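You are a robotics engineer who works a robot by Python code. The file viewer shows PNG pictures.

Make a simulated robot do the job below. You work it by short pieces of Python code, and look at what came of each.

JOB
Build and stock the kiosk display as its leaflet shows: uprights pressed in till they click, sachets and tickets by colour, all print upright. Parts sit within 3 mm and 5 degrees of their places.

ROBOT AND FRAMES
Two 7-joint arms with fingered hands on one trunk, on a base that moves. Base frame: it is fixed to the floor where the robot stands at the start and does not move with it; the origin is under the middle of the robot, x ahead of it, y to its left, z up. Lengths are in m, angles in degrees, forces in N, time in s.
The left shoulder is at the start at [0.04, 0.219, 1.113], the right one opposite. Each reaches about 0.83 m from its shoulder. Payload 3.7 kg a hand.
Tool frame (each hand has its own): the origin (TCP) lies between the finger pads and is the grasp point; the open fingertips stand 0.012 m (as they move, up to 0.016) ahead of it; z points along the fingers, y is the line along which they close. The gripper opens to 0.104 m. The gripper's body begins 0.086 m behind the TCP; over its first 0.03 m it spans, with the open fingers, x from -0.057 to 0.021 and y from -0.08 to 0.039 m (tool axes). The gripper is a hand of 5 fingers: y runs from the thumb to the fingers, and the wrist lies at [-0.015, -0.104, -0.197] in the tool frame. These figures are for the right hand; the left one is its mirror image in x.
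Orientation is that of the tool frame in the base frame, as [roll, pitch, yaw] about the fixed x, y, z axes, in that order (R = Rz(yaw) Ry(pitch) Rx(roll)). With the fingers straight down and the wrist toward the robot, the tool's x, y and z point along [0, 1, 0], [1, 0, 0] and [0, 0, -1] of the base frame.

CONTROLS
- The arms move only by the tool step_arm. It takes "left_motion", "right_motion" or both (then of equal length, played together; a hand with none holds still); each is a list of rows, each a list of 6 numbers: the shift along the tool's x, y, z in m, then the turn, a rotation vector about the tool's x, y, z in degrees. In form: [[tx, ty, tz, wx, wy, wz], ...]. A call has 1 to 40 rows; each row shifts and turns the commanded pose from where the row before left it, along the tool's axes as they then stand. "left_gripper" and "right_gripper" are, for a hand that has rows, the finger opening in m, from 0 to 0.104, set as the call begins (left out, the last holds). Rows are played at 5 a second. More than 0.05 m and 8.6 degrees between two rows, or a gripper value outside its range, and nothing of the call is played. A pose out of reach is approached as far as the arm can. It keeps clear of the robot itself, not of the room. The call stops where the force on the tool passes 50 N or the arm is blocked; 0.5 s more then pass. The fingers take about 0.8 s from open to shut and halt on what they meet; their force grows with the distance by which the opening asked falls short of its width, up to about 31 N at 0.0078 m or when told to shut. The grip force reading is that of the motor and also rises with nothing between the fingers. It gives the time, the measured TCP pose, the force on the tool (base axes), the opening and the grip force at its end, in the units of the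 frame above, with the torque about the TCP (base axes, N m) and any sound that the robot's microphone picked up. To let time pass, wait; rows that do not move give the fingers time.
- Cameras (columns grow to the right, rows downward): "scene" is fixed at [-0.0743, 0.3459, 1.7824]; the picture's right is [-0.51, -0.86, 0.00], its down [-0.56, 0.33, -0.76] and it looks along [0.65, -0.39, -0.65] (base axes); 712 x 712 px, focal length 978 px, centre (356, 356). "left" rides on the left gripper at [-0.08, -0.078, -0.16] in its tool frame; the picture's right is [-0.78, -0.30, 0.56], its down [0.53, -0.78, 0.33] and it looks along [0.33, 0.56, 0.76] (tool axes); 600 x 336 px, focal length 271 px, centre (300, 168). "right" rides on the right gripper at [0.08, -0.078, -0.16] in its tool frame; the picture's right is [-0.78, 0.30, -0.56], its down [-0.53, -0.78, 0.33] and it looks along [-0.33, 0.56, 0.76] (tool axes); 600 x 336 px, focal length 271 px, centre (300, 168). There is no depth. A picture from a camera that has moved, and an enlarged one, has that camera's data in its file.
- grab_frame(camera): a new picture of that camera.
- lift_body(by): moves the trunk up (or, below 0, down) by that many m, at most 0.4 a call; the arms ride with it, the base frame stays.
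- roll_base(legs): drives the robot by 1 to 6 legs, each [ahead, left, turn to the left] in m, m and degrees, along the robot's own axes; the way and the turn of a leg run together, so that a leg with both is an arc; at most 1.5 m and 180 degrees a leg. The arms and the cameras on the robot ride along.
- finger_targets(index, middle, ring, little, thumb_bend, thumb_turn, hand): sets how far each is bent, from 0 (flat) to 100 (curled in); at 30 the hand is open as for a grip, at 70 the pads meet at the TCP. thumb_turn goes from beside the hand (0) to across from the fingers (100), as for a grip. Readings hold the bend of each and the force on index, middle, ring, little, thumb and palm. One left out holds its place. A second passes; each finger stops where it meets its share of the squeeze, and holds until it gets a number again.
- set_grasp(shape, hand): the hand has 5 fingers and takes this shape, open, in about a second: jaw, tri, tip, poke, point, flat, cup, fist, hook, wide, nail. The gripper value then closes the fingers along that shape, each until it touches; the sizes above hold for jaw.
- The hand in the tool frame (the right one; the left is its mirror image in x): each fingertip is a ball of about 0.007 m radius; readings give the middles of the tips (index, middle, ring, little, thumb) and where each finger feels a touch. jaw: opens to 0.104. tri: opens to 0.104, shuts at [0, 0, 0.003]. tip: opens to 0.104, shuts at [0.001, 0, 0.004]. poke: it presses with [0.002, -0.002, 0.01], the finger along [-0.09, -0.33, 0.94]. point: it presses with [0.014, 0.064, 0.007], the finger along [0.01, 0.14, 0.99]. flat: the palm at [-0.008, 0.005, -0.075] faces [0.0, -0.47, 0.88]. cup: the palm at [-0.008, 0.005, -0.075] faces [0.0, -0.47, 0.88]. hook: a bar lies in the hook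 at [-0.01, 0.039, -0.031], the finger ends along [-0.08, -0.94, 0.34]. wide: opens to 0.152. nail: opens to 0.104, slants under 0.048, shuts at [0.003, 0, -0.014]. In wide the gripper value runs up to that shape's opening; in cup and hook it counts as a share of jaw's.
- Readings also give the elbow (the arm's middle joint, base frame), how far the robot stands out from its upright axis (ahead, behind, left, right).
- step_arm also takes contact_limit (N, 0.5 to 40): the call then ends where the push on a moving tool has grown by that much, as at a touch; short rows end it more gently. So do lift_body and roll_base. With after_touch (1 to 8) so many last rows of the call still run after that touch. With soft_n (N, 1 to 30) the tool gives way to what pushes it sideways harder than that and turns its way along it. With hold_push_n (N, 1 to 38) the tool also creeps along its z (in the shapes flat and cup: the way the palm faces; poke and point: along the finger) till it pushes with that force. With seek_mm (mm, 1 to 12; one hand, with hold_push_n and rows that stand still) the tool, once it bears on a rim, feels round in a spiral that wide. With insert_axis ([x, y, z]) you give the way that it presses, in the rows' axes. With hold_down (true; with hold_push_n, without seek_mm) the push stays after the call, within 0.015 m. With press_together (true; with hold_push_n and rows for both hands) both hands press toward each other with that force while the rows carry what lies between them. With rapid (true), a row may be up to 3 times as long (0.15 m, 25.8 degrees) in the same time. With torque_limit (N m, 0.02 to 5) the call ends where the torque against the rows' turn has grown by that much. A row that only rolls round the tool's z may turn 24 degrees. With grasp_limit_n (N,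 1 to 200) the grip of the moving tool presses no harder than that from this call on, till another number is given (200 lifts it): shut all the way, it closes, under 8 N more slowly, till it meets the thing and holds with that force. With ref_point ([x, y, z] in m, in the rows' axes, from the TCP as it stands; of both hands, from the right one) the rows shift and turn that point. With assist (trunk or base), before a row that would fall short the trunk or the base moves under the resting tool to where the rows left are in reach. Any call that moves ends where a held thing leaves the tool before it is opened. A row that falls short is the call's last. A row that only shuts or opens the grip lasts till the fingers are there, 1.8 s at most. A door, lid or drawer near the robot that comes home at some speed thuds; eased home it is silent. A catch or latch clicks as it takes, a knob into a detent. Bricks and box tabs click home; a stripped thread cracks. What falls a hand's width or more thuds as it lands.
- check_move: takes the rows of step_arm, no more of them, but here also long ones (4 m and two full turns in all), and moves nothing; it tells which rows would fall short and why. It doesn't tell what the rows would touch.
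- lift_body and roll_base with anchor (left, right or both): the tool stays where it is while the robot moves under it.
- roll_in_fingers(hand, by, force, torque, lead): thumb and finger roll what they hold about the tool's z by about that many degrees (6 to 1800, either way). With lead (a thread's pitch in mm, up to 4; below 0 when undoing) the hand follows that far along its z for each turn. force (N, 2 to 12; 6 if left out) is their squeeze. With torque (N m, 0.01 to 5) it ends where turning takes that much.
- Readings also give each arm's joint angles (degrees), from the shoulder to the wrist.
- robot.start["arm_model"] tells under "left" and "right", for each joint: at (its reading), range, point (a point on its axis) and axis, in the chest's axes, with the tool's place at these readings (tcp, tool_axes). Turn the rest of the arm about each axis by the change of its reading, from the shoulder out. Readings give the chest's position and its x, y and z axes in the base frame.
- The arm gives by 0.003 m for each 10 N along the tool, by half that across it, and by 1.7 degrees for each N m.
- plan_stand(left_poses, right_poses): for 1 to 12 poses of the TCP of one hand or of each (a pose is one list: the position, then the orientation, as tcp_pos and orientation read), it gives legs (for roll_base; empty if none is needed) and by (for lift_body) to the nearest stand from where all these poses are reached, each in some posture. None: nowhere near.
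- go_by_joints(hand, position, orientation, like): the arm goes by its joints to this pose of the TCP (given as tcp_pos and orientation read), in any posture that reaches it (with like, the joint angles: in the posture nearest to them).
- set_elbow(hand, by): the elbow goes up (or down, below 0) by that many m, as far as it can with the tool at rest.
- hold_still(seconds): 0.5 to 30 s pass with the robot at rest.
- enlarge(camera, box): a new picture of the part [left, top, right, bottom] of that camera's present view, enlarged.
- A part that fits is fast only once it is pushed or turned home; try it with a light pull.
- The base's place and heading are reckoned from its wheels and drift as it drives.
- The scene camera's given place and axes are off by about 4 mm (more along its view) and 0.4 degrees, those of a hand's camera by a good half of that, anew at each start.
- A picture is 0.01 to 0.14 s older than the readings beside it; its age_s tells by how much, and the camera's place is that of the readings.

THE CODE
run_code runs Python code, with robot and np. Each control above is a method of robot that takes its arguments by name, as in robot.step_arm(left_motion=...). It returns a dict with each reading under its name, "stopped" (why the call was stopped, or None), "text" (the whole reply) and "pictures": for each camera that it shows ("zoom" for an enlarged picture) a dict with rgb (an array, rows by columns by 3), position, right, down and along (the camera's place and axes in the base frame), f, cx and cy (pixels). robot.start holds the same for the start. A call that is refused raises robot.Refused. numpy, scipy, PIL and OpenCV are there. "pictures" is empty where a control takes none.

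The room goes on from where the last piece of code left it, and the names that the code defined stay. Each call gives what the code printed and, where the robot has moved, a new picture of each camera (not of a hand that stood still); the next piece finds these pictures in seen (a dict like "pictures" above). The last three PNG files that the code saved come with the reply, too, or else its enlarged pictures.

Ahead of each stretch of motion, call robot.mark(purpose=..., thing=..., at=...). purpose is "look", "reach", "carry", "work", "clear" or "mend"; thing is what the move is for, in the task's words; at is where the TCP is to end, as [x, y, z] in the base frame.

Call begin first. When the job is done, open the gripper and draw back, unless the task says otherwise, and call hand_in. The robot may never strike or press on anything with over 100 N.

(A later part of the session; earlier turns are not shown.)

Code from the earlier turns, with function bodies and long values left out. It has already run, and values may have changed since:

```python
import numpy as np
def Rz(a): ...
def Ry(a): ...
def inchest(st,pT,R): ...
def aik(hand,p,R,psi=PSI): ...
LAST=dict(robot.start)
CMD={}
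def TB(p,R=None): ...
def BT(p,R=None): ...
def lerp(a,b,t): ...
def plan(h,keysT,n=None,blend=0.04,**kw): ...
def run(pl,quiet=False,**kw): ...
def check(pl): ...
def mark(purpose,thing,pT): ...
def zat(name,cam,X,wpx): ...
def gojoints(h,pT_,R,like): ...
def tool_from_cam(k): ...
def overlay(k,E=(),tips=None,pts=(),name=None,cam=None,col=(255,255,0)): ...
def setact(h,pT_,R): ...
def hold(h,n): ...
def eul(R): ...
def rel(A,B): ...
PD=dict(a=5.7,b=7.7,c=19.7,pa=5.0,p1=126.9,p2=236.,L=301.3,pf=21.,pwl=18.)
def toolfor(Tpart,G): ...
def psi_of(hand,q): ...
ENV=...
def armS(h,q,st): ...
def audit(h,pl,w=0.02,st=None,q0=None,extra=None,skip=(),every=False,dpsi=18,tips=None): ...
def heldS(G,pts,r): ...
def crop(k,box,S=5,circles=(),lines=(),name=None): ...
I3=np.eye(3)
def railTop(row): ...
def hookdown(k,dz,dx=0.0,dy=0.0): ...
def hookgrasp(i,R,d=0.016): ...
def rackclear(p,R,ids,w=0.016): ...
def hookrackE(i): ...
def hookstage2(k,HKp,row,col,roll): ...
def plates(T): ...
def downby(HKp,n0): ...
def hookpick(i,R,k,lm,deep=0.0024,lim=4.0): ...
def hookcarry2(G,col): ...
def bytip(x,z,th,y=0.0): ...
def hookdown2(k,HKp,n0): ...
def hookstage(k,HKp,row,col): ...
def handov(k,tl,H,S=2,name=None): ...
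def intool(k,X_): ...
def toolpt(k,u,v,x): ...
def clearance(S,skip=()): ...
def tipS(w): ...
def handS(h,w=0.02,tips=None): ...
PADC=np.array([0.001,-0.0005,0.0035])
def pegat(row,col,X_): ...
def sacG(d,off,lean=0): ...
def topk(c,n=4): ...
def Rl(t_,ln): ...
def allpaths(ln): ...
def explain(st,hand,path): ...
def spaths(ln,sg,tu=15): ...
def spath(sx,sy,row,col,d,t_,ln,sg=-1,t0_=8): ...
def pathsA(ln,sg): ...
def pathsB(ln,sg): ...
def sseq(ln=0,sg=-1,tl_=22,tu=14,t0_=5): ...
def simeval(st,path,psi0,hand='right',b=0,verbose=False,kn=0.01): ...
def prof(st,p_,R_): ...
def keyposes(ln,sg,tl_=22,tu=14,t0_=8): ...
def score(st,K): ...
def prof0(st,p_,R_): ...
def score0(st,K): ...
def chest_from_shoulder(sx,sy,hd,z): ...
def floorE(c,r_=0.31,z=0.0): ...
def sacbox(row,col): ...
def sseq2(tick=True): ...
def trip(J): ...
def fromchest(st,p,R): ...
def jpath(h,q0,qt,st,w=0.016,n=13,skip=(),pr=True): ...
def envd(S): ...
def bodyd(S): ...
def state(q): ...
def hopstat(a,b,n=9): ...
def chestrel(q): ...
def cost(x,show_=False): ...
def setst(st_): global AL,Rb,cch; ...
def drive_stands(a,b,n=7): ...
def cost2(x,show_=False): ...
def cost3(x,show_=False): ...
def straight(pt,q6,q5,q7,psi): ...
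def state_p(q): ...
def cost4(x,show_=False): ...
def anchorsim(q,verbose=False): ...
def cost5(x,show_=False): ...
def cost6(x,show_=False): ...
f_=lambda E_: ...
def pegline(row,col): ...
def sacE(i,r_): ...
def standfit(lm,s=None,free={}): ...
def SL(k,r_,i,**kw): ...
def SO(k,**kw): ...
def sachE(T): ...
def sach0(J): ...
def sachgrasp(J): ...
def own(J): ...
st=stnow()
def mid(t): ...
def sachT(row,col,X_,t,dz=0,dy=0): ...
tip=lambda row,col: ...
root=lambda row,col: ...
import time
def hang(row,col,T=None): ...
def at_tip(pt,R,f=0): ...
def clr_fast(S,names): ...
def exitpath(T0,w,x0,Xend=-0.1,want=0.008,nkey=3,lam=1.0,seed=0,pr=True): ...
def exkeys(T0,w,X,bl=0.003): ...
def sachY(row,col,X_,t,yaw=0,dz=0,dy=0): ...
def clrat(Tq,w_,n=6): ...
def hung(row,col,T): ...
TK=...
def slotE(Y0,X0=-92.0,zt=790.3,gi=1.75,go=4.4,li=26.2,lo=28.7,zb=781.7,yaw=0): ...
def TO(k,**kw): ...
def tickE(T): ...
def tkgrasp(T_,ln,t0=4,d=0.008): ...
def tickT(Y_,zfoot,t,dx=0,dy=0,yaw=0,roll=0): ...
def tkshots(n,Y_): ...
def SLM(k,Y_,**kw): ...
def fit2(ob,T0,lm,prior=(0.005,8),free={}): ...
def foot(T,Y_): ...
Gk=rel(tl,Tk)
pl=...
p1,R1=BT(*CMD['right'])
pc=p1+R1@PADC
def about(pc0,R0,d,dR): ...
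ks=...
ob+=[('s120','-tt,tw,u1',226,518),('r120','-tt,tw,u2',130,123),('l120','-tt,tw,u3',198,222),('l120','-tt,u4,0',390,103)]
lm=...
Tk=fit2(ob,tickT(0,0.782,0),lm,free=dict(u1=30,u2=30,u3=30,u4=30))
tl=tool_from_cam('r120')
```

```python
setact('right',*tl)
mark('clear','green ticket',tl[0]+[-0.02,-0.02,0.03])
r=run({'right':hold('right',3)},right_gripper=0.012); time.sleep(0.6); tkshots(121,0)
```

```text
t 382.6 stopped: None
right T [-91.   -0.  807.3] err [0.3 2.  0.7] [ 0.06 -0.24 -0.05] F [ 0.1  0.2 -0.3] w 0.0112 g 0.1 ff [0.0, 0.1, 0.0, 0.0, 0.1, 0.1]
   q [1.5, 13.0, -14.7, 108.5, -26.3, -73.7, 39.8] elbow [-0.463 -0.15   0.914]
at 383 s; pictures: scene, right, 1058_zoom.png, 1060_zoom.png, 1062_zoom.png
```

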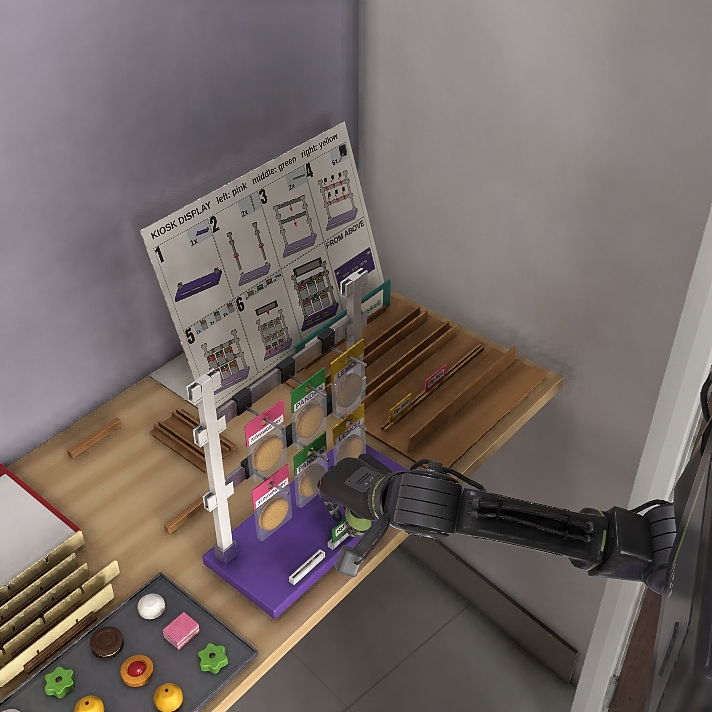

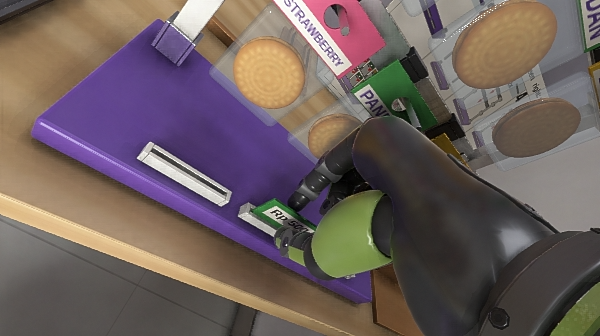

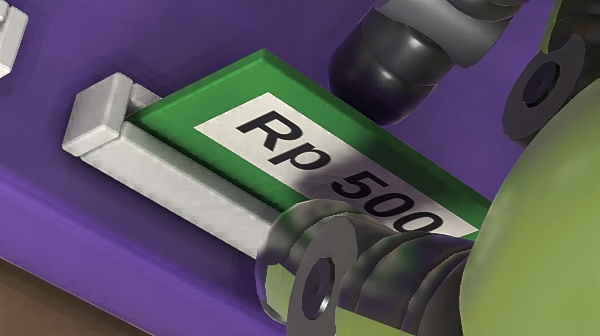

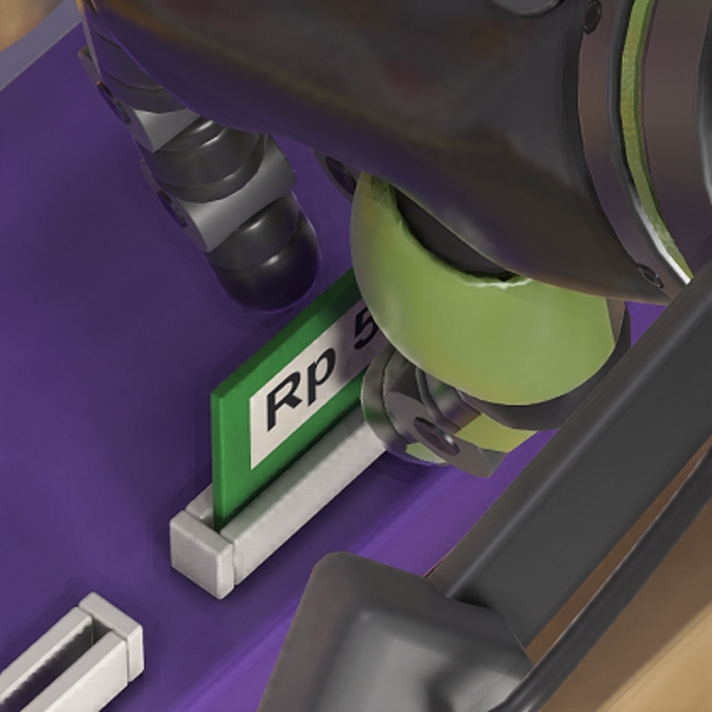

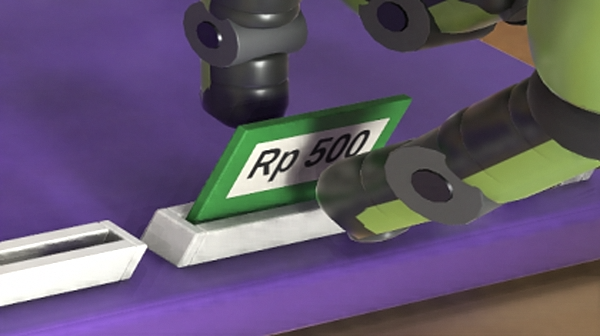

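```python
ob=TO('s121',TL=(221,396),TLb=(211,390),lTL=(250,398),lBL=(250,469))+TO('r121',TL=(261,60),TLb=(264,49),lTL=(267,92),lBL=(193,127),lTR=(479,230))+TO('l121',TL=(247,130),TLb=(238,127),lTL=(256,144),lBL=(225,198),TR=(412,98),lTR=(390,118))
ob+=[('s121','-tt,tw,u1',225,518),('r121','-tt,tw,u2',131,122),('l121','-tt,tw,u3',197,222)]
lm=SLM('s121',0,tbl=(170,520),tfl=(219,556),bfl=(221,600))+SLM('s121',72,tbr=(92,591),tfr=(143,627))+SLM('r121',0,tbl=(117,70),tfl=(98,125),bfl=(59,149))+SLM('l121',0,tbl=(158,209),tfl=(197,234),bfl=(180,268))+SLM('l121',72,tfr=(149,245),tbr=(108,221))
Tk=fit2(ob,tickT(0,0.782,0),lm,free=dict(u1=30,u2=30,u3=30)); foot(Tk,0); TK[2]['done']=Tk
tl=tool_from_cam('r121'); setact('right',*tl); FT=np.array(LAST['right_fingertips'])
print([Tk[1].T@(tl[0]+tl[1]@FT[i]-Tk[0])*1000 for i in (0,4)])
ENV['tkd2']=([-93,-26,781],[-90.5,24.5,813.2])
T_=TK[1]; g,Rg=tkgrasp(T_,0,d=0.0075)
EX=exkeys(tl,0.0112,[[0,0,7,2],[-0.5,-3,18,6],[-12,-12,23,8]])
for A in ((np.array([-0.118,-0.05,0.835]),Rl(22,-5)),(np.array([-0.118,-0.08,0.835]),Rl(22,-5))):
    pl=plan('right',EX+[A],slow_start=0.05,w=5)
    qe=audit('right',pl,w=0.0112,dpsi=2,every=True); print(clearance(armS('right',qe,st))['door'])
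    for dB in ([-0.004,0.004,0.042],[-0.02,0.02,0.055]):
      for ps in (-10,-4):
        B=(g+dB,Rl(6,0)); qB=aik('right',*inchest(st,*B),np.radians([ps]))[0][0,0]; hs=hopstat(qe,qB); print(dB,ps,jpath('right',qe,qB,st,pr=False),{k:round(v*1000) for k,v in hs.items() if k!='P'})
```

```text
fit [-91.5  -1.4 813.1] [0.23 0.35 0.01] rms 1.2 {'u1': -23.2, 'u2': -24.1, 'u3': -23.3}
foot L [ 0.34 -1.23 -8.17] R [ 0.34 -1.23 -8.36]
[array([13.8102, -1.4331, -7.5054]), array([-13.1641,  -0.299 , -13.2735])]
0 [-0.091 -0.002  0.81 ] [  1  13 -14 108 -26 -72  40] 18 36
1 [-0.092 -0.005  0.821] [  0  13 -15 110 -30 -70  42] 19 33
2 [-0.106 -0.019  0.828] [ -5  16 -14 115 -31 -67  44] 20 29
3 [-0.115 -0.042  0.833] [-11  21 -10 119 -25 -63  45] 25 24
4 [-0.118 -0.05   0.835] [-13  23  -8 121 -22 -60  46] 27 23
audit: joint margin (23, 4) end q [-13  23  -8 121 -22 -60  46] psi 27 {'hand/tkd2': (2, 0), 'hand/pg0+0': (6, 0), 'hand/sl2': (7, 0), 'hand/base': (14, 0), 'hand/sb0+0': (20, 0), 'hand/pg0-1': (30, 0)}
0.05018622874702612
[-0.004, 0.004, 0.042] -10 (3, 'sb0-1') {'len': 286, 'dev': 15, 'sink': 3, 'env': -1, 'body': 87}
[-0.004, 0.004, 0.042] -4 (3, 'pg0-1') {'len': 287, 'dev': 16, 'sink': 9, 'env': 1, 'body': 87}
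[-0.02, 0.02, 0.055] -10 (5, 'pg0-1') {'len': 266, 'dev': 16, 'sink': 0, 'env': 2, 'body': 87}
[-0.02, 0.02, 0.055] -4 (3, 'pg0-1') {'len': 266, 'dev': 16, 'sink': 3, 'env': 4, 'body': 87}
0 [-0.091 -0.002  0.809] [  1  13 -14 108 -26 -72  40] 18 36
1 [-0.092 -0.004  0.819] [  0  13 -15 110 -29 -71  42] 19 34
2 [-0.103 -0.015  0.827] [ -4  15 -14 114 -32 -68  44] 20 30
3 [-0.11  -0.044  0.831] [ -9  20 -10 118 -26 -64  45] 24 26
4 [-0.116 -0.07   0.834] [-14  25  -6 121 -21 -60  46] 30 23
5 [-0.118 -0.08   0.835] [-16  26  -4 121 -18 -58  46] 32 22
audit: joint margin (22, 5) end q [-16  26  -4 121 -18 -58  46] psi 32 {'hand/tkd2': (2, 0), 'hand/pg0+0': (6, 0), 'hand/sl2': (7, 0), 'hand/base': (14, 0), 'hand/sb0+0': (20, 0), 'arm/door': (21, 5)}
0.026233349930015207
[-0.004, 0.004, 0.042] -10 (18, 'pg0-1') {'len': 260, 'dev': 11, 'sink': 0, 'env': 20, 'body': 109}
[-0.004, 0.004, 0.042] -4 (19, 'pg0-1') {'len': 259, 'dev': 10, 'sink': 4, 'env': 19, 'body': 109}
[-0.02, 0.02, 0.055] -10 (19, 'pg0-1') {'len': 238, 'dev': 12, 'sink': 0, 'env': 19, 'body': 109}
[-0.02, 0.02, 0.055] -4 (19, 'pg0-1') {'len': 237, 'dev': 11, 'sink': 0, 'env': 19, 'body': 109}
at 383 s; pictures: none, as the robot has not moved
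```

```python
A=(np.array([-0.124,-0.074,0.835]),Rl(22,-4))
pl=plan('right',EX+[A],slow_start=0.06,w=5)
qe=audit('right',pl,w=0.0112,dpsi=2); print(clearance(armS('right',qe,st))['door'])
B=(g+[-0.006,0.005,0.043],Rl(5,0)); qB=aik('right',*inchest(st,*B),np.radians([-8]))[0][0,0]; print(jpath('right',qe,qB,st,pr=False))
if check({'right':pl}):
    mark('clear','green ticket',A[0])
    r=run({'right':pl}); q0=np.array(LAST['right_joint angles']); print(psi_of('right',q0))
    wc=jpath('right',q0,qB,st,pr=False); print(wc)
    if wc[0]>=17:
        mark('reach','pink ticket',g)
        gojoints('right',*B,qB); print(psi_of('right',LAST['right_joint angles']))
        zat('r122','right',T_['T'][0]+[0,0,-0.008],110); zat('s122','scene',T_['T'][0],90);  zat('s122b','scene',[-0.092,0,0.80],70)
```

```text
audit: joint margin (21, 5) end q [-17  26  -5 122 -19 -57  47] psi 32 {'hand/tkd2': (2, 0), 'hand/pg0+0': (6, 0), 'hand/sl2': (7, 0), 'hand/base': (14, 0), 'hand/sb0+0': (20, 0), 'arm/door': (22, 5)}
0.026955210124609844
(20, 'pg0-1')
{'right': 6} every row is in reach
t 384.3 stopped: None
right T [-125.2  -72.3  834.9] err [-1.2  1.7 -0.1] [ 0.01  0.05 -0.34] F [0.9 0.  0.4] w 0.0112 g 0.1 ff [0.0, 0.0, 0.0, 0.0, 0.1, 0.0]
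   q [-17.7, 26.4, -5.7, 123.3, -20.0, -58.5, 48.0] elbow [-0.525 -0.253  0.946]
31.318500147790072
(21, 'pg0-1')
t 387.0 stopped: None
right T [  -5.8 -311.9  838.3] err [-0.8  0.1  0.8] [ 0.    0.2  -0.04] F [-0.  -0.1  0.7] w 0.0112 g 0.0 ff [0.0, 0.0, 0.1, 0.0, 0.0, 0.0]
   q [14.6, 24.2, 43.5, 81.3, 24.7, -70.4, -25.8] elbow [-0.381 -0.204  0.955]
-6.124496907896481
at 387 s; pictures: scene, right, 1068_zoom.png, 1070_zoom.png, 1072_zoom.png
```

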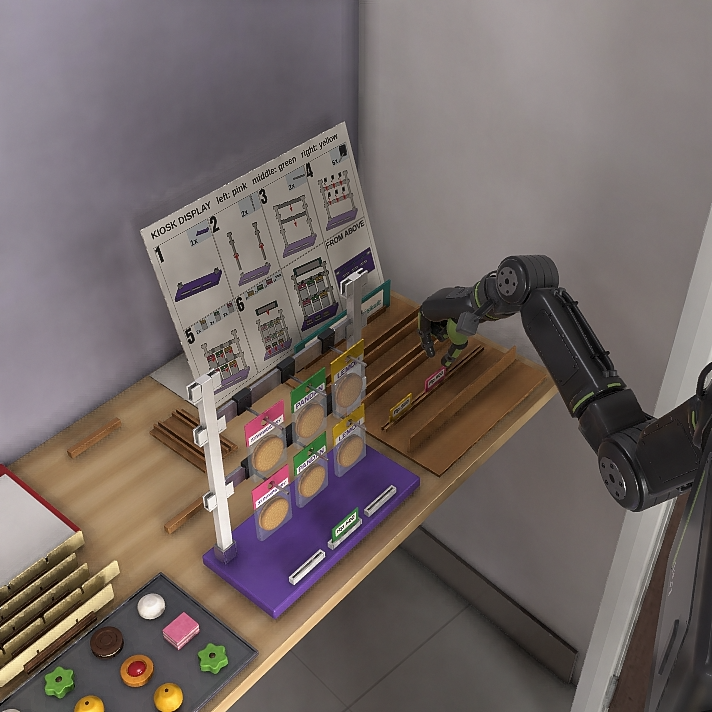

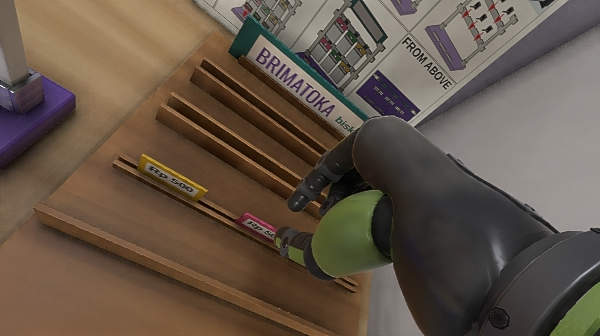

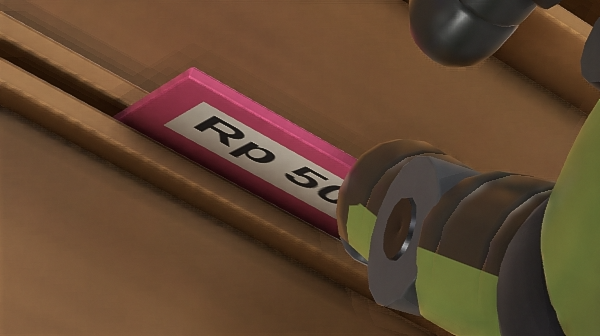

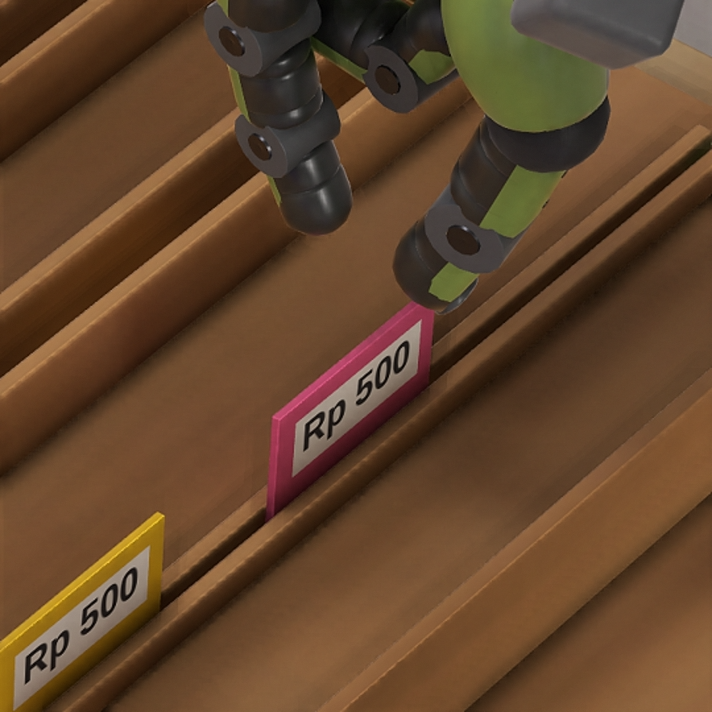

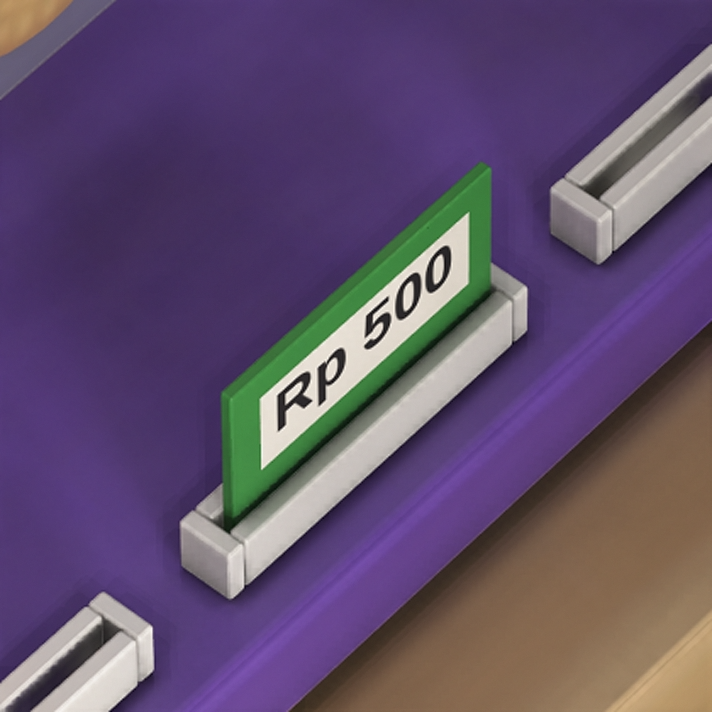

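```python
ob=TO('r122',TL=(188,78),TLb=(193,67),lTL=(203,102),lBL=(164,125))+TO('s122',TL=(279,419),lTL=(295,423),lBL=(293,477),lTR=(420,321),lBR=(417,374))
Tk=fit2(ob,T_['T'],(),prior=(0.002,1.5))
tl=tool_from_cam('r122'); setact('right',*tl); print(tl[0]*1000)
g1=Tk[0]+[0.0,0,-0.0075]-Rg@np.array([0.001,-0.0012,0.0035]); print(g1*1000)
pl=plan('right',[(g1+[0,0,0.022],Rg,0.01),(g1,Rg)],slow_end=0.04); print(len(pl)); audit('right',pl,w=0.0112,dpsi=3)
mark('reach','pink ticket',g1)
r=run({'right':pl},quiet=True)
r=run({'right':hold('right',5)},right_gripper=0.0,grasp_limit_n=4)
zat('r123','right',Tk[0]+[0,0.005,-0.01],110); zat('s123','scene',Tk[0],90)
```

```text
fit [   1.  -316.6  797.9] [ 0.53  1.16 -0.05] rms 0.5 {}
[  -4.7909 -313.6069  837.7933]
[   1.9517 -317.603   793.9501]
4
audit: joint margin (47, 0) end q [ 15  24  42  70  25 -62 -29] psi -6 {'hand/tk1': (0, 2), 'hand/tkrail': (4, 3), 'hand/rack': (11, 3), 'hand/table': (17, 3), 'hand/slot1': (22, 3), 'hand/bar': (22, 3)}
t 389.4 stopped: None
right T [   1.6 -316.4  794.2] err [-0.4  1.2  0.2] [-0.   -0.1  -0.14] F [ 1.  -0.   1.2] w 0.0001 g 4.0 ff [5.0, 0.0, 0.0, 0.0, 4.6, 0.0]
   q [15.3, 24.2, 42.6, 72.3, 25.4, -63.0, -28.9] elbow [-0.381 -0.201  0.955]
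right_touch [[0.0012, -0.0018, 0.0041], None, None, None, [0.0009, -0.0028, 0.0029]]
at 389 s; pictures: scene, right, 1077_zoom.png, 1079_zoom.png
```

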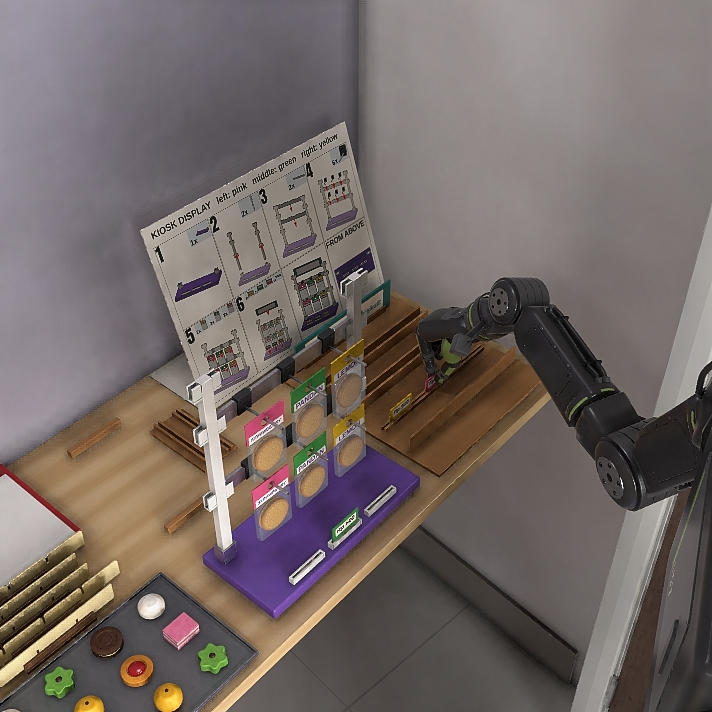

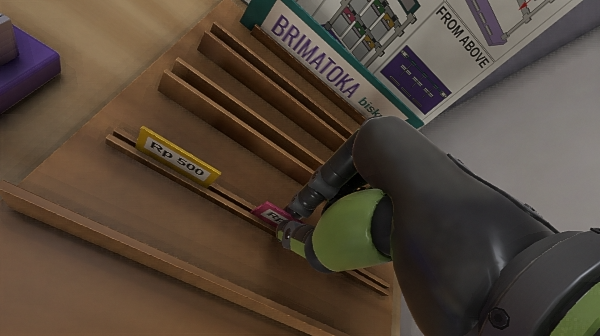

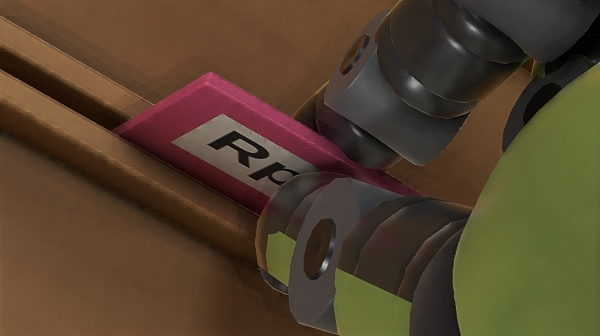

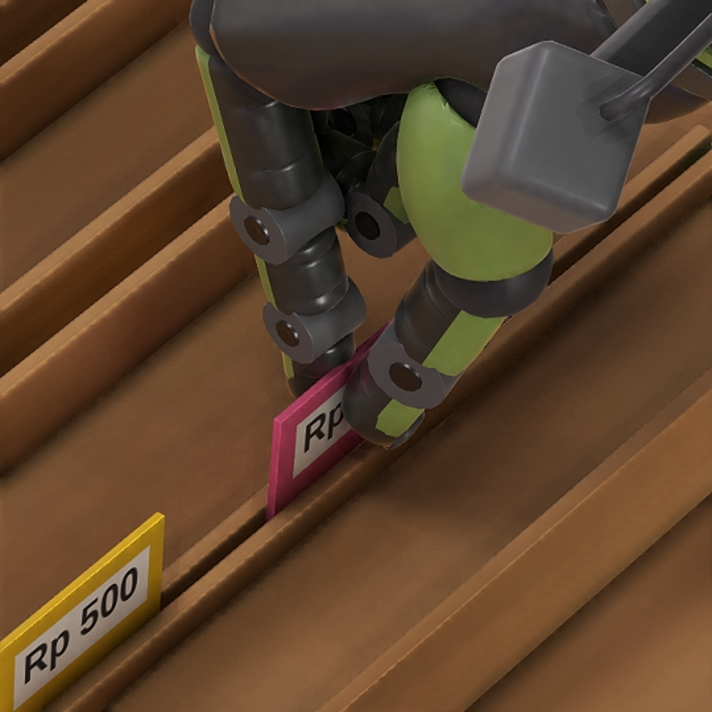

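```python
ob=TO('r123',TL=(205,84),TLb=(210,72),lTL=(221,114),lBL=(170,141))+TO('s123',TL=(280,420),lTL=(296,424),lBL=(293,477))
Tk=fit2(ob,Tk,(),prior=(0.002,3))
tl=tool_from_cam('r123'); padc=Tk[1].T@(tl[0]+tl[1]@PADC-Tk[0]); print(tl[0]*1000,'pad in ticket',padc*1000)
ENV.pop('tk1',None)
tkpts=[[x,y,z] for x in (-1,1) for y in (-25,-12,0,12,25) for z in (0,-15,-31)]
Rrel=(Rz(-5.5)@Rl(6,0)).T
Gn=(np.array([0.001,-0.002,0.0035])-Rrel@np.array([0,padc[1],padc[2]-0.001]),Rrel); HSs=heldS(Gn,tkpts,0.0)
Tp=toolfor(tickT(0.072,0.7953,9),Gn); print(Tp[0],eul(Tp[1]))
p0,R0=BT(*CMD['right']); Rm=Rz(-3)@Rl(17,0)
keys=[(p0+[0,0,0.05],R0,0.02),([-0.06,-0.24,0.852],lerp((p0,R0),(p0,Rm),0.6)[1],0.05),([-0.116,-0.14,0.85],Rm,0.05),([-0.116,0.052,0.846],Tp[1],0.03),Tp]
pl=plan('right',keys,slow_end=0.06,slow_start=0.04); print(len(pl))
audit('right',pl,w=0.002,extra=HSs,dpsi=3,skip=('tkrail','rack','table'))
if check({'right':pl}):
    mark('carry','pink ticket',toolfor(tickT(0.072,0.7817,5),Gn)[0])
    r=run({'right':pl}); print(psi_of('right',LAST['right_joint angles'])); tkshots(124,0.072)
```

```text
fit [   0.7 -316.8  797.7] [ 0.06 -0.18 -0.54] rms 0.5 {}
[   2.3844 -317.3695  794.193 ] pad in ticket [ 1.4378  0.474  -7.0515]
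[-0.0947  0.0713  0.8219] [165.04  -0.86  84.57]
18
audit: joint margin (-11, 14) end q [  2 -31  14 107 -35 -48   5] psi -36 {'held/sl1': (5, 17), 'hand/pg0+1': (8, 17), 'held/base': (13, 17), 'held/tkd2': (15, 14), 'held/sl2': (18, 15), 'hand/sl1': (19, 17)}
{'right': 18} every row is in reach
t 394.2 stopped: None
right T [-94.8  73.4 821.8] err [-0.1  2.1 -0.1] [-0.07 -0.13  0.09] F [-0.3 -0.3 -0.2] w 0.0001 g 4.3 ff [4.5, 0.0, 0.0, 0.0, 4.5, 0.0]
   q [5.7, 12.7, -23.7, 108.0, -25.9, -74.2, 52.9] elbow [-0.445 -0.139  0.916]
right_touch [[0.0011, -0.0014, 0.0039], None, None, None, [-0.0005, -0.004, 0.0031]]
21.40638927684197
at 394 s; pictures: scene, right, 1084_zoom.png, 1086_zoom.png, 1088_zoom.png
```

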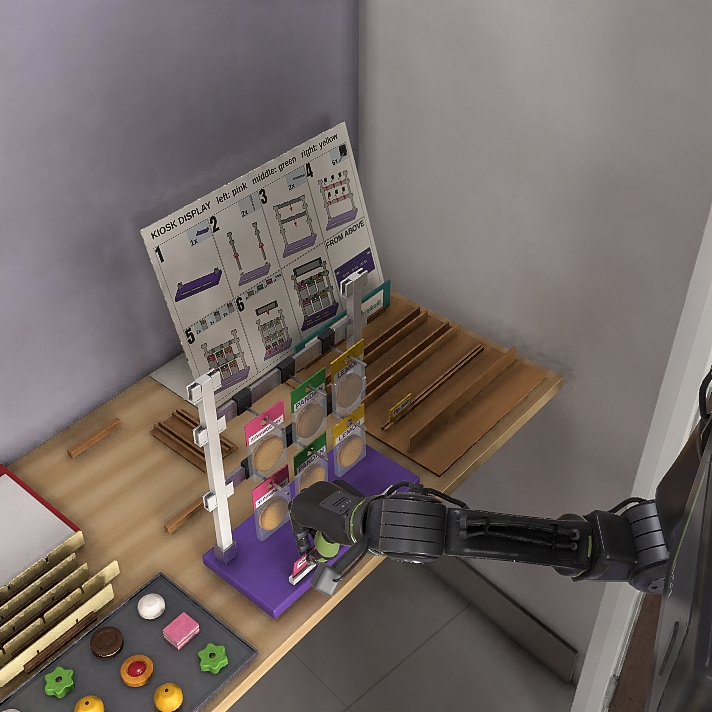

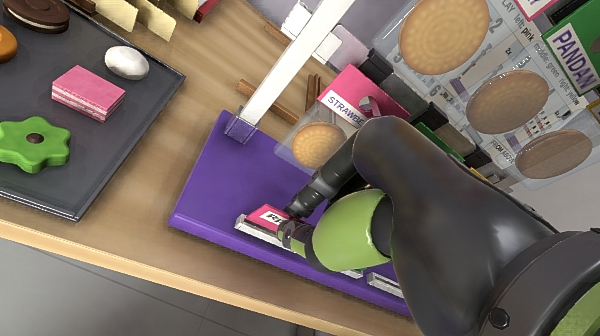

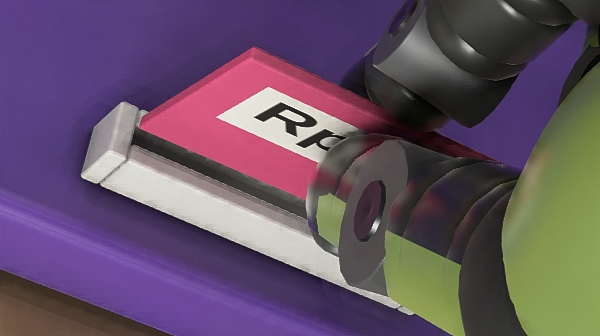

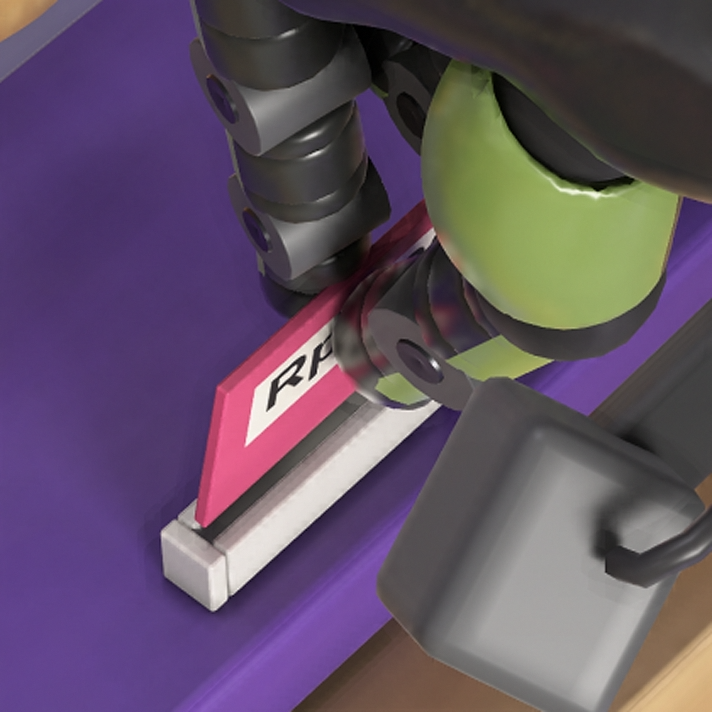

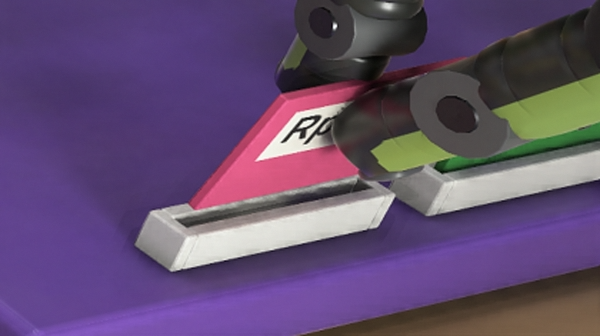

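```python
PD.update(u1=0.,u2=-8.,u3=-20.,u4=-15.)
ob=TO('s124',TL=(227,391),TLb=(217,385),BL=(205,529),BLb=(195,522),lTL=(256,388),lBL=(245,447))+TO('r124',TL=(250,59),TLb=(253,47),BL=(140,127),lTL=(269,88),lBL=(216,118))+TO('l124',TL=(291,96),TLb=(281,93),BL=(199,209),BLb=(189,205),lTL=(297,112),lBL=(256,161))
ob+=[('s124','-tt,u1,-tH',355,392),('r124','-tt,u2,-tH',305,199),('l124','-tt,u3,-tH',358,175)]
lm=SLM('s124',72,tbl=(160,530),tfl=(211,569),bfl=(215,613))+SLM('r124',72,tbl=(124,99),tfl=(108,149),bfl=(79,176))+SLM('l124',72,tbl=(150,211),tfl=(189,237),bfl=(171,273),tfr=(395,194))+SLM('l124',0,tfl=(445,183),bfl=(427,216))
Tk=fit2(ob,tickT(0.072,0.795,9),lm,free=dict(u1=30,u2=30,u3=30)); foot(Tk,72)
tl=tool_from_cam('r124'); print(tl[0]*1000,eul(tl[1])); Gk=rel(tl,Tk); print(Tk[1].T@(tl[0]+tl[1]@PADC-Tk[0])*1000)
for k in ('r124','s124','l124'): overlay(k,tickE(Tk)+slotE(72))
```

```text
fit [-99.1  75.  827. ] [ 0.2  -9.74  0.79] rms 1.7 {'u1': -1.7, 'u2': -2.2, 'u3': -19.9}
    ('l124', '-tt,tw,0', 291, 96) [-0.8  4.5]
foot L [-2.24  3.18  6.23] R [-1.52  3.19  6.06]
[-96.0837  73.3171 821.5001] [165.12  -0.94  84.94]
[ 1.9629 -0.7552 -9.4781]
at 394 s; pictures: ov_r124.png, ov_s124.png, ov_l124.png
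```

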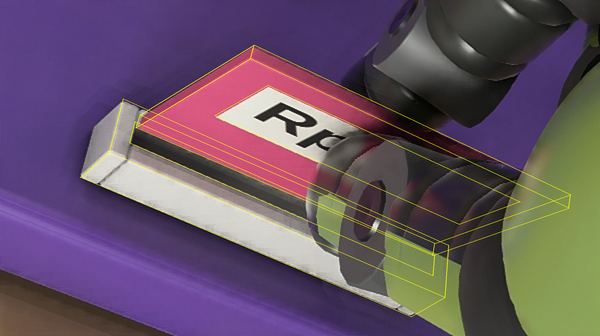

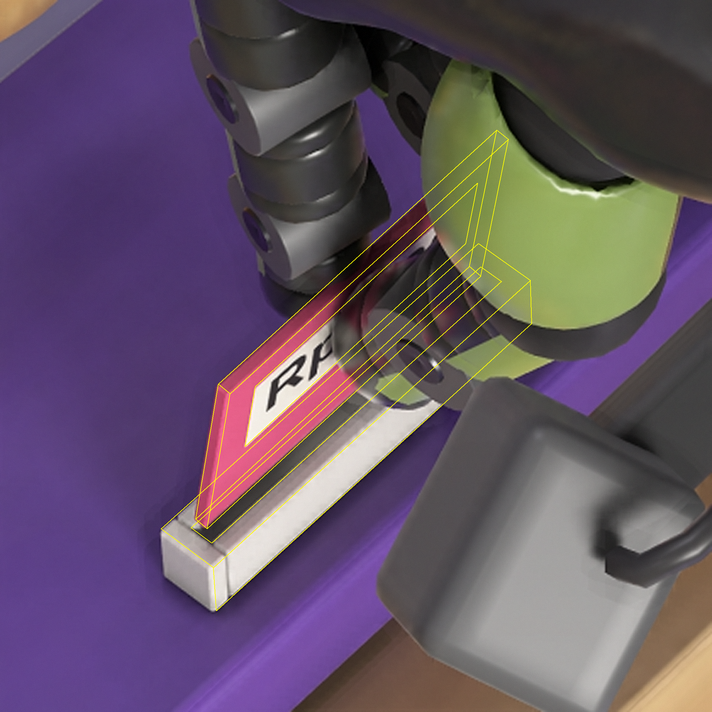

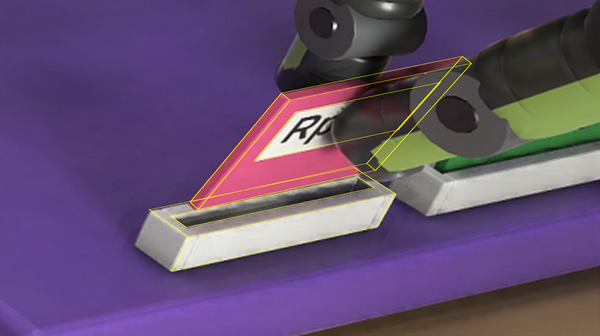

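```python
setact('right',*tl)
Tq=toolfor(tickT(0.072,0.7923,9.5,dx=-0.0003,dy=0.0005),Gk); print(clrat(Tq,0.002))
r=run({'right':plan('right',[Tq],n=3)}); tkshots(125,0.072)
```

```text
{'pg0+1': 8, 'sl1': 15, 'pg0+0': 22, 'base': 23, 'sb0+1': 25, 'sc0+1': 34}
t 395.2 stopped: None
right T [-92.9  71.7 818.2] err [1.6 0.9 0.8] [-0.05 -0.34 -0.25] F [-0.7 -0.3 -0.3] w 0.0001 g 4.0 ff [4.4, 0.0, 0.1, 0.0, 4.4, 0.0]
   q [5.6, 12.6, -23.4, 107.1, -26.4, -73.8, 53.6] elbow [-0.441 -0.137  0.916]
right_touch [[0.0014, -0.0024, 0.0033], None, None, None, [0.0006, -0.003, 0.003]]
at 395 s; pictures: scene, right, 1092_zoom.png, 1094_zoom.png, 1096_zoom.png
```

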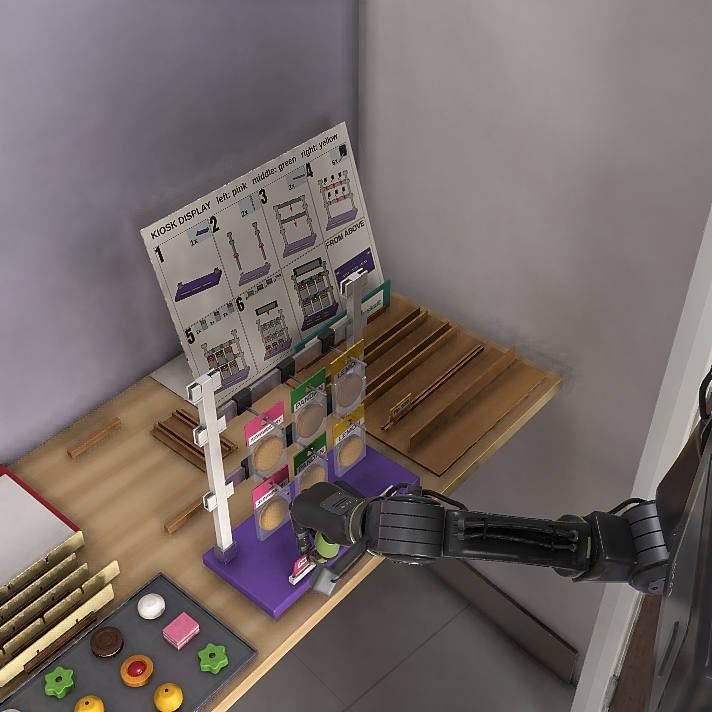

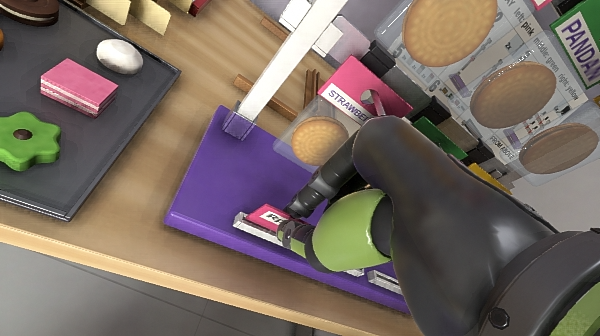

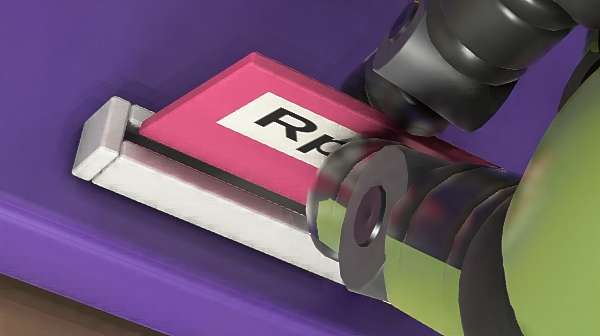

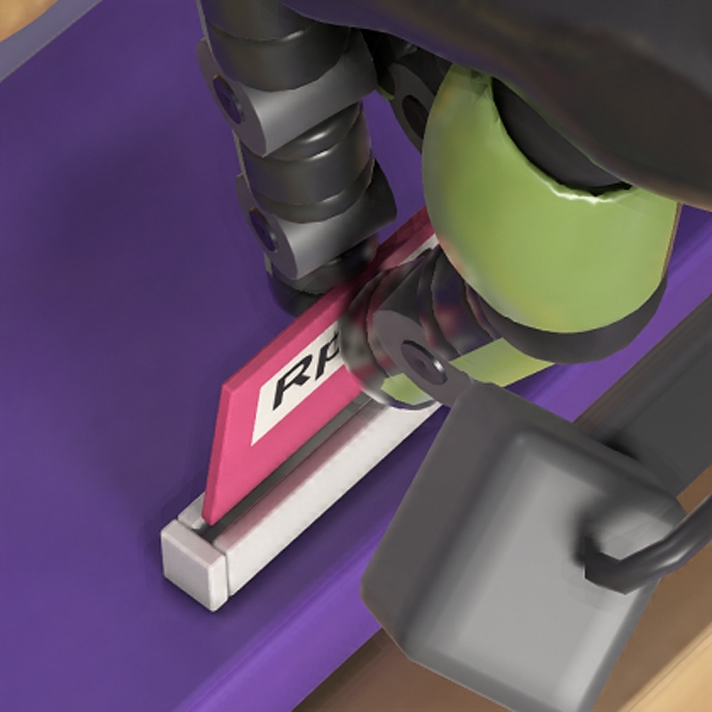

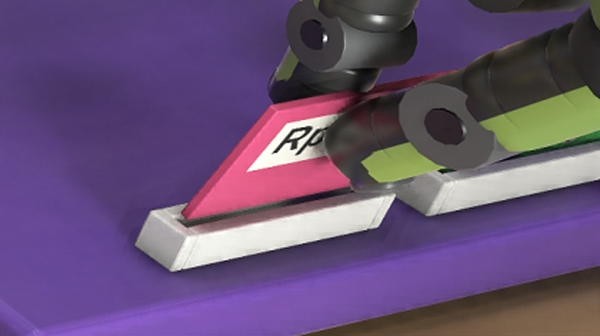

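```python
ob=TO('s125',TL=(234,389),TLb=(224,383),BL=(212,527),BLb=(202,520),lTL=(262,387),lBL=(251,446))+TO('r125',TL=(250,64),TLb=(253,52),BL=(140,132),lTL=(269,92),lBL=(216,122))+TO('l125',TL=(282,109),TLb=(272,105),BL=(191,221),BLb=(181,216),lTL=(288,124),lBL=(247,172))
ob+=[('s125','-tt,u1,-tH',360,392),('r125','-tt,u2,-tH',305,205),('l125','-tt,u3,-tH',350,187)]
lm=SLM('s125',72,tbl=(160,530),tfl=(211,569),bfl=(215,613))+SLM('r125',72,tbl=(115,94),tfl=(100,145),bfl=(70,172))+SLM('l125',72,tbl=(150,211),tfl=(189,237),bfl=(171,273),tfr=(395,194))+SLM('l125',0,tfl=(445,183),bfl=(427,216))
Tk=fit2(ob,tickT(0.072,0.792,9),lm,free=dict(u1=30,u2=30,u3=30)); foot(Tk,72)
tl=tool_from_cam('r125'); print(tl[0]*1000,eul(tl[1])); Gk=rel(tl,Tk)
```

```text
fit [-97.   71.8 822.1] [ 0.24 -9.6   0.34] rms 1.6 {'u1': -1.5, 'u2': -2.4, 'u3': -19.9}
    ('r125', '-tt,tw,-tH', 140, 132) [-4.6  0.9]
foot L [-0.02 -0.08  1.33] R [ 0.32 -0.07  1.12]
[-94.0824  69.9551 816.4493] [165.26  -0.72  83.99]
at 395 s; pictures: none, as the robot has not moved
```

```python
setact('right',*tl); pc=tl[0]+tl[1]@PADC
ks=[about(pc,tl[1],[x,0.1,z],Ry(a)) for x,z,a in ((-0.15,-1.0,0),(0.1,-2.5,0),(0.9,-4.5,0.3),(2.0,-6.5,0.9),(3.1,-8.2,1.5),(3.8,-9.3,2),(3.9,-9.8,2))]
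print(clrat(ks[-1],0.012))
mark('carry','pink ticket',ks[-1][0])
r=run({'right':[TB(*k) for k in ks]},contact_limit=3.5); tkshots(126,0.072)
```

```text
{'sl1': 4, 'pg0+1': 4, 'base': 11, 'sb0+1': 16, 'pg0+0': 19, 'sc0+1': 27}
t 396.6 stopped: stopped in row 4 (right hand): the force on the tool changed by as much as was asked; the commanded pose now lies on the row's line, as far along as the tool got
right T [-93.4  70.5 816.3] err [0. 0. 0.] [0. 0. 0.] F [-0.4 -0.5  1.5] w 0.0001 g 4.6 ff [4.8, 0.0, 0.0, 0.0, 4.6, 0.0]
   q [5.7, 12.5, -23.3, 106.8, -26.2, -73.7, 53.4] elbow [-0.445 -0.136  0.919]
right_touch [[0.0012, -0.0008, 0.0052], None, None, None, [0.0003, -0.0031, 0.0027]]
at 397 s; pictures: scene, 1100_zoom.png, 1102_zoom.png, 1104_zoom.png
```

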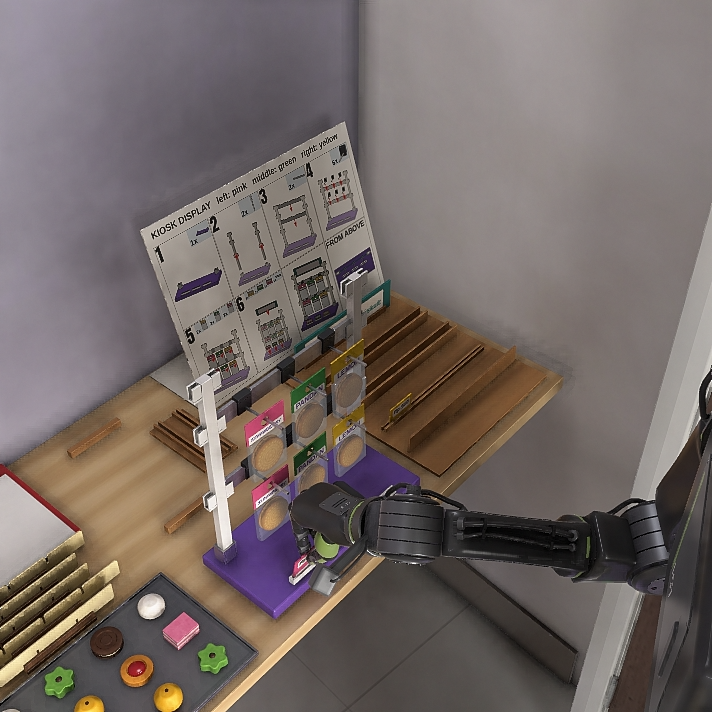

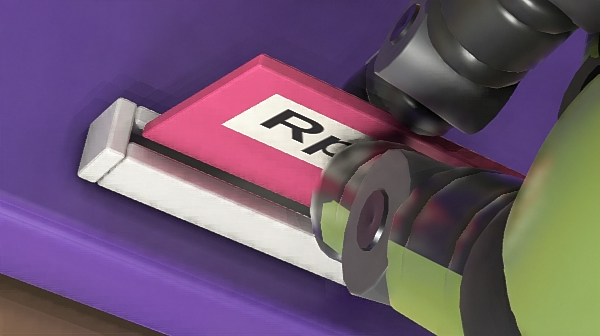

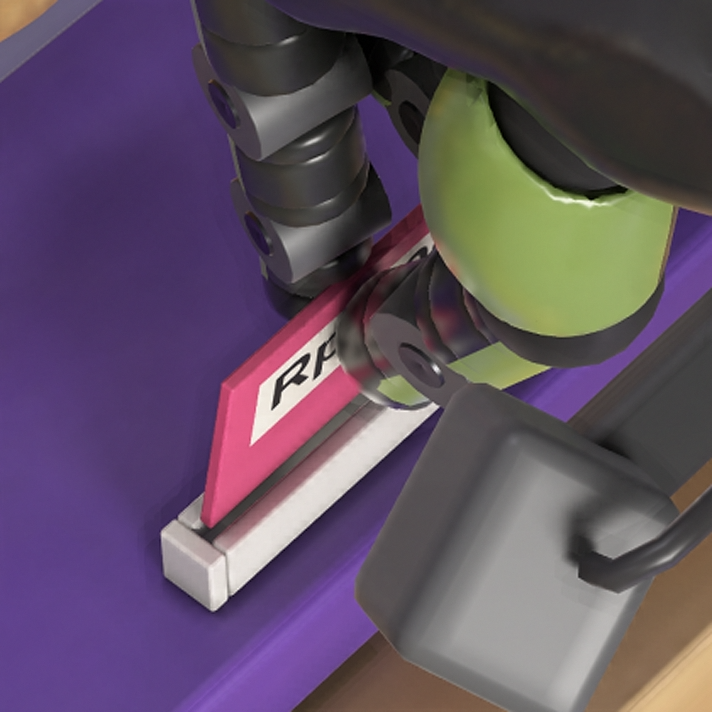

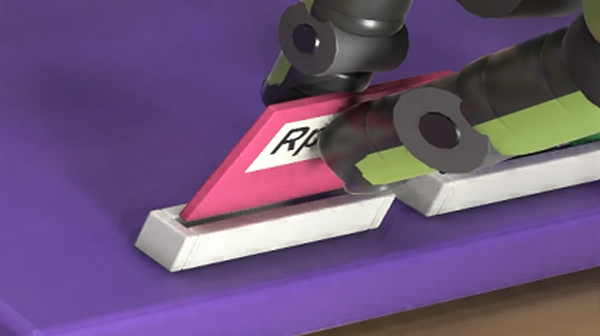

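```python
ob=TO('s126',TL=(232,389),TLb=(222,383),BL=(210,528),BLb=(200,521),lTL=(261,386),lBL=(249,446))+TO('r126',TL=(259,66),TLb=(262,54),BL=(143,135),lTL=(276,94),lBL=(222,124))+TO('l126',TL=(280,109),TLb=(270,105),BL=(189,222),BLb=(179,217),lTL=(286,124),lBL=(245,172))
ob+=[('s126','-tt,u1,-tH',358,393),('r126','-tt,u2,-tH',308,208),('l126','-tt,u3,-tH',343,188)]
lm=SLM('s126',72,tbl=(160,530),tfl=(211,569),bfl=(215,613))+SLM('r126',72,tbl=(121,95),tfl=(106,146),bfl=(76,174))+SLM('l126',72,tbl=(150,211),tfl=(189,237),bfl=(171,273),tfr=(395,194))+SLM('l126',0,tfl=(445,183),bfl=(427,216))
Tk=fit2(ob,tickT(0.072,0.792,9),lm,free=dict(u1=30,u2=30,u3=30)); foot(Tk,72)
tl=tool_from_cam('r126'); print(tl[0]*1000,eul(tl[1])); Gk=rel(tl,Tk)
E=tickE(Tk)[:12]+slotE(72)
crop('r126',(60,70,330,240),3,lines=E); crop('s126',(140,380,400,630),3,lines=E); crop('l126',(130,160,410,280),3,lines=E)
```

```text
fit [-96.4  71.6 821.6] [ 0.75 -9.19  0.68] rms 1.6 {'u1': -1.7, 'u2': -2.3, 'u3': -19.1}
    ('r126', [-96.3, 100.6, 790.2], 106, 146) [1.2 4.2]
foot L [0.16 0.05 0.97] R [0.86 0.06 0.32]
[-93.6985  70.1127 814.9062] [165.57  -0.63  84.07]
at 397 s; pictures: c_r126.png, c_s126.png, c_l126.png
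```

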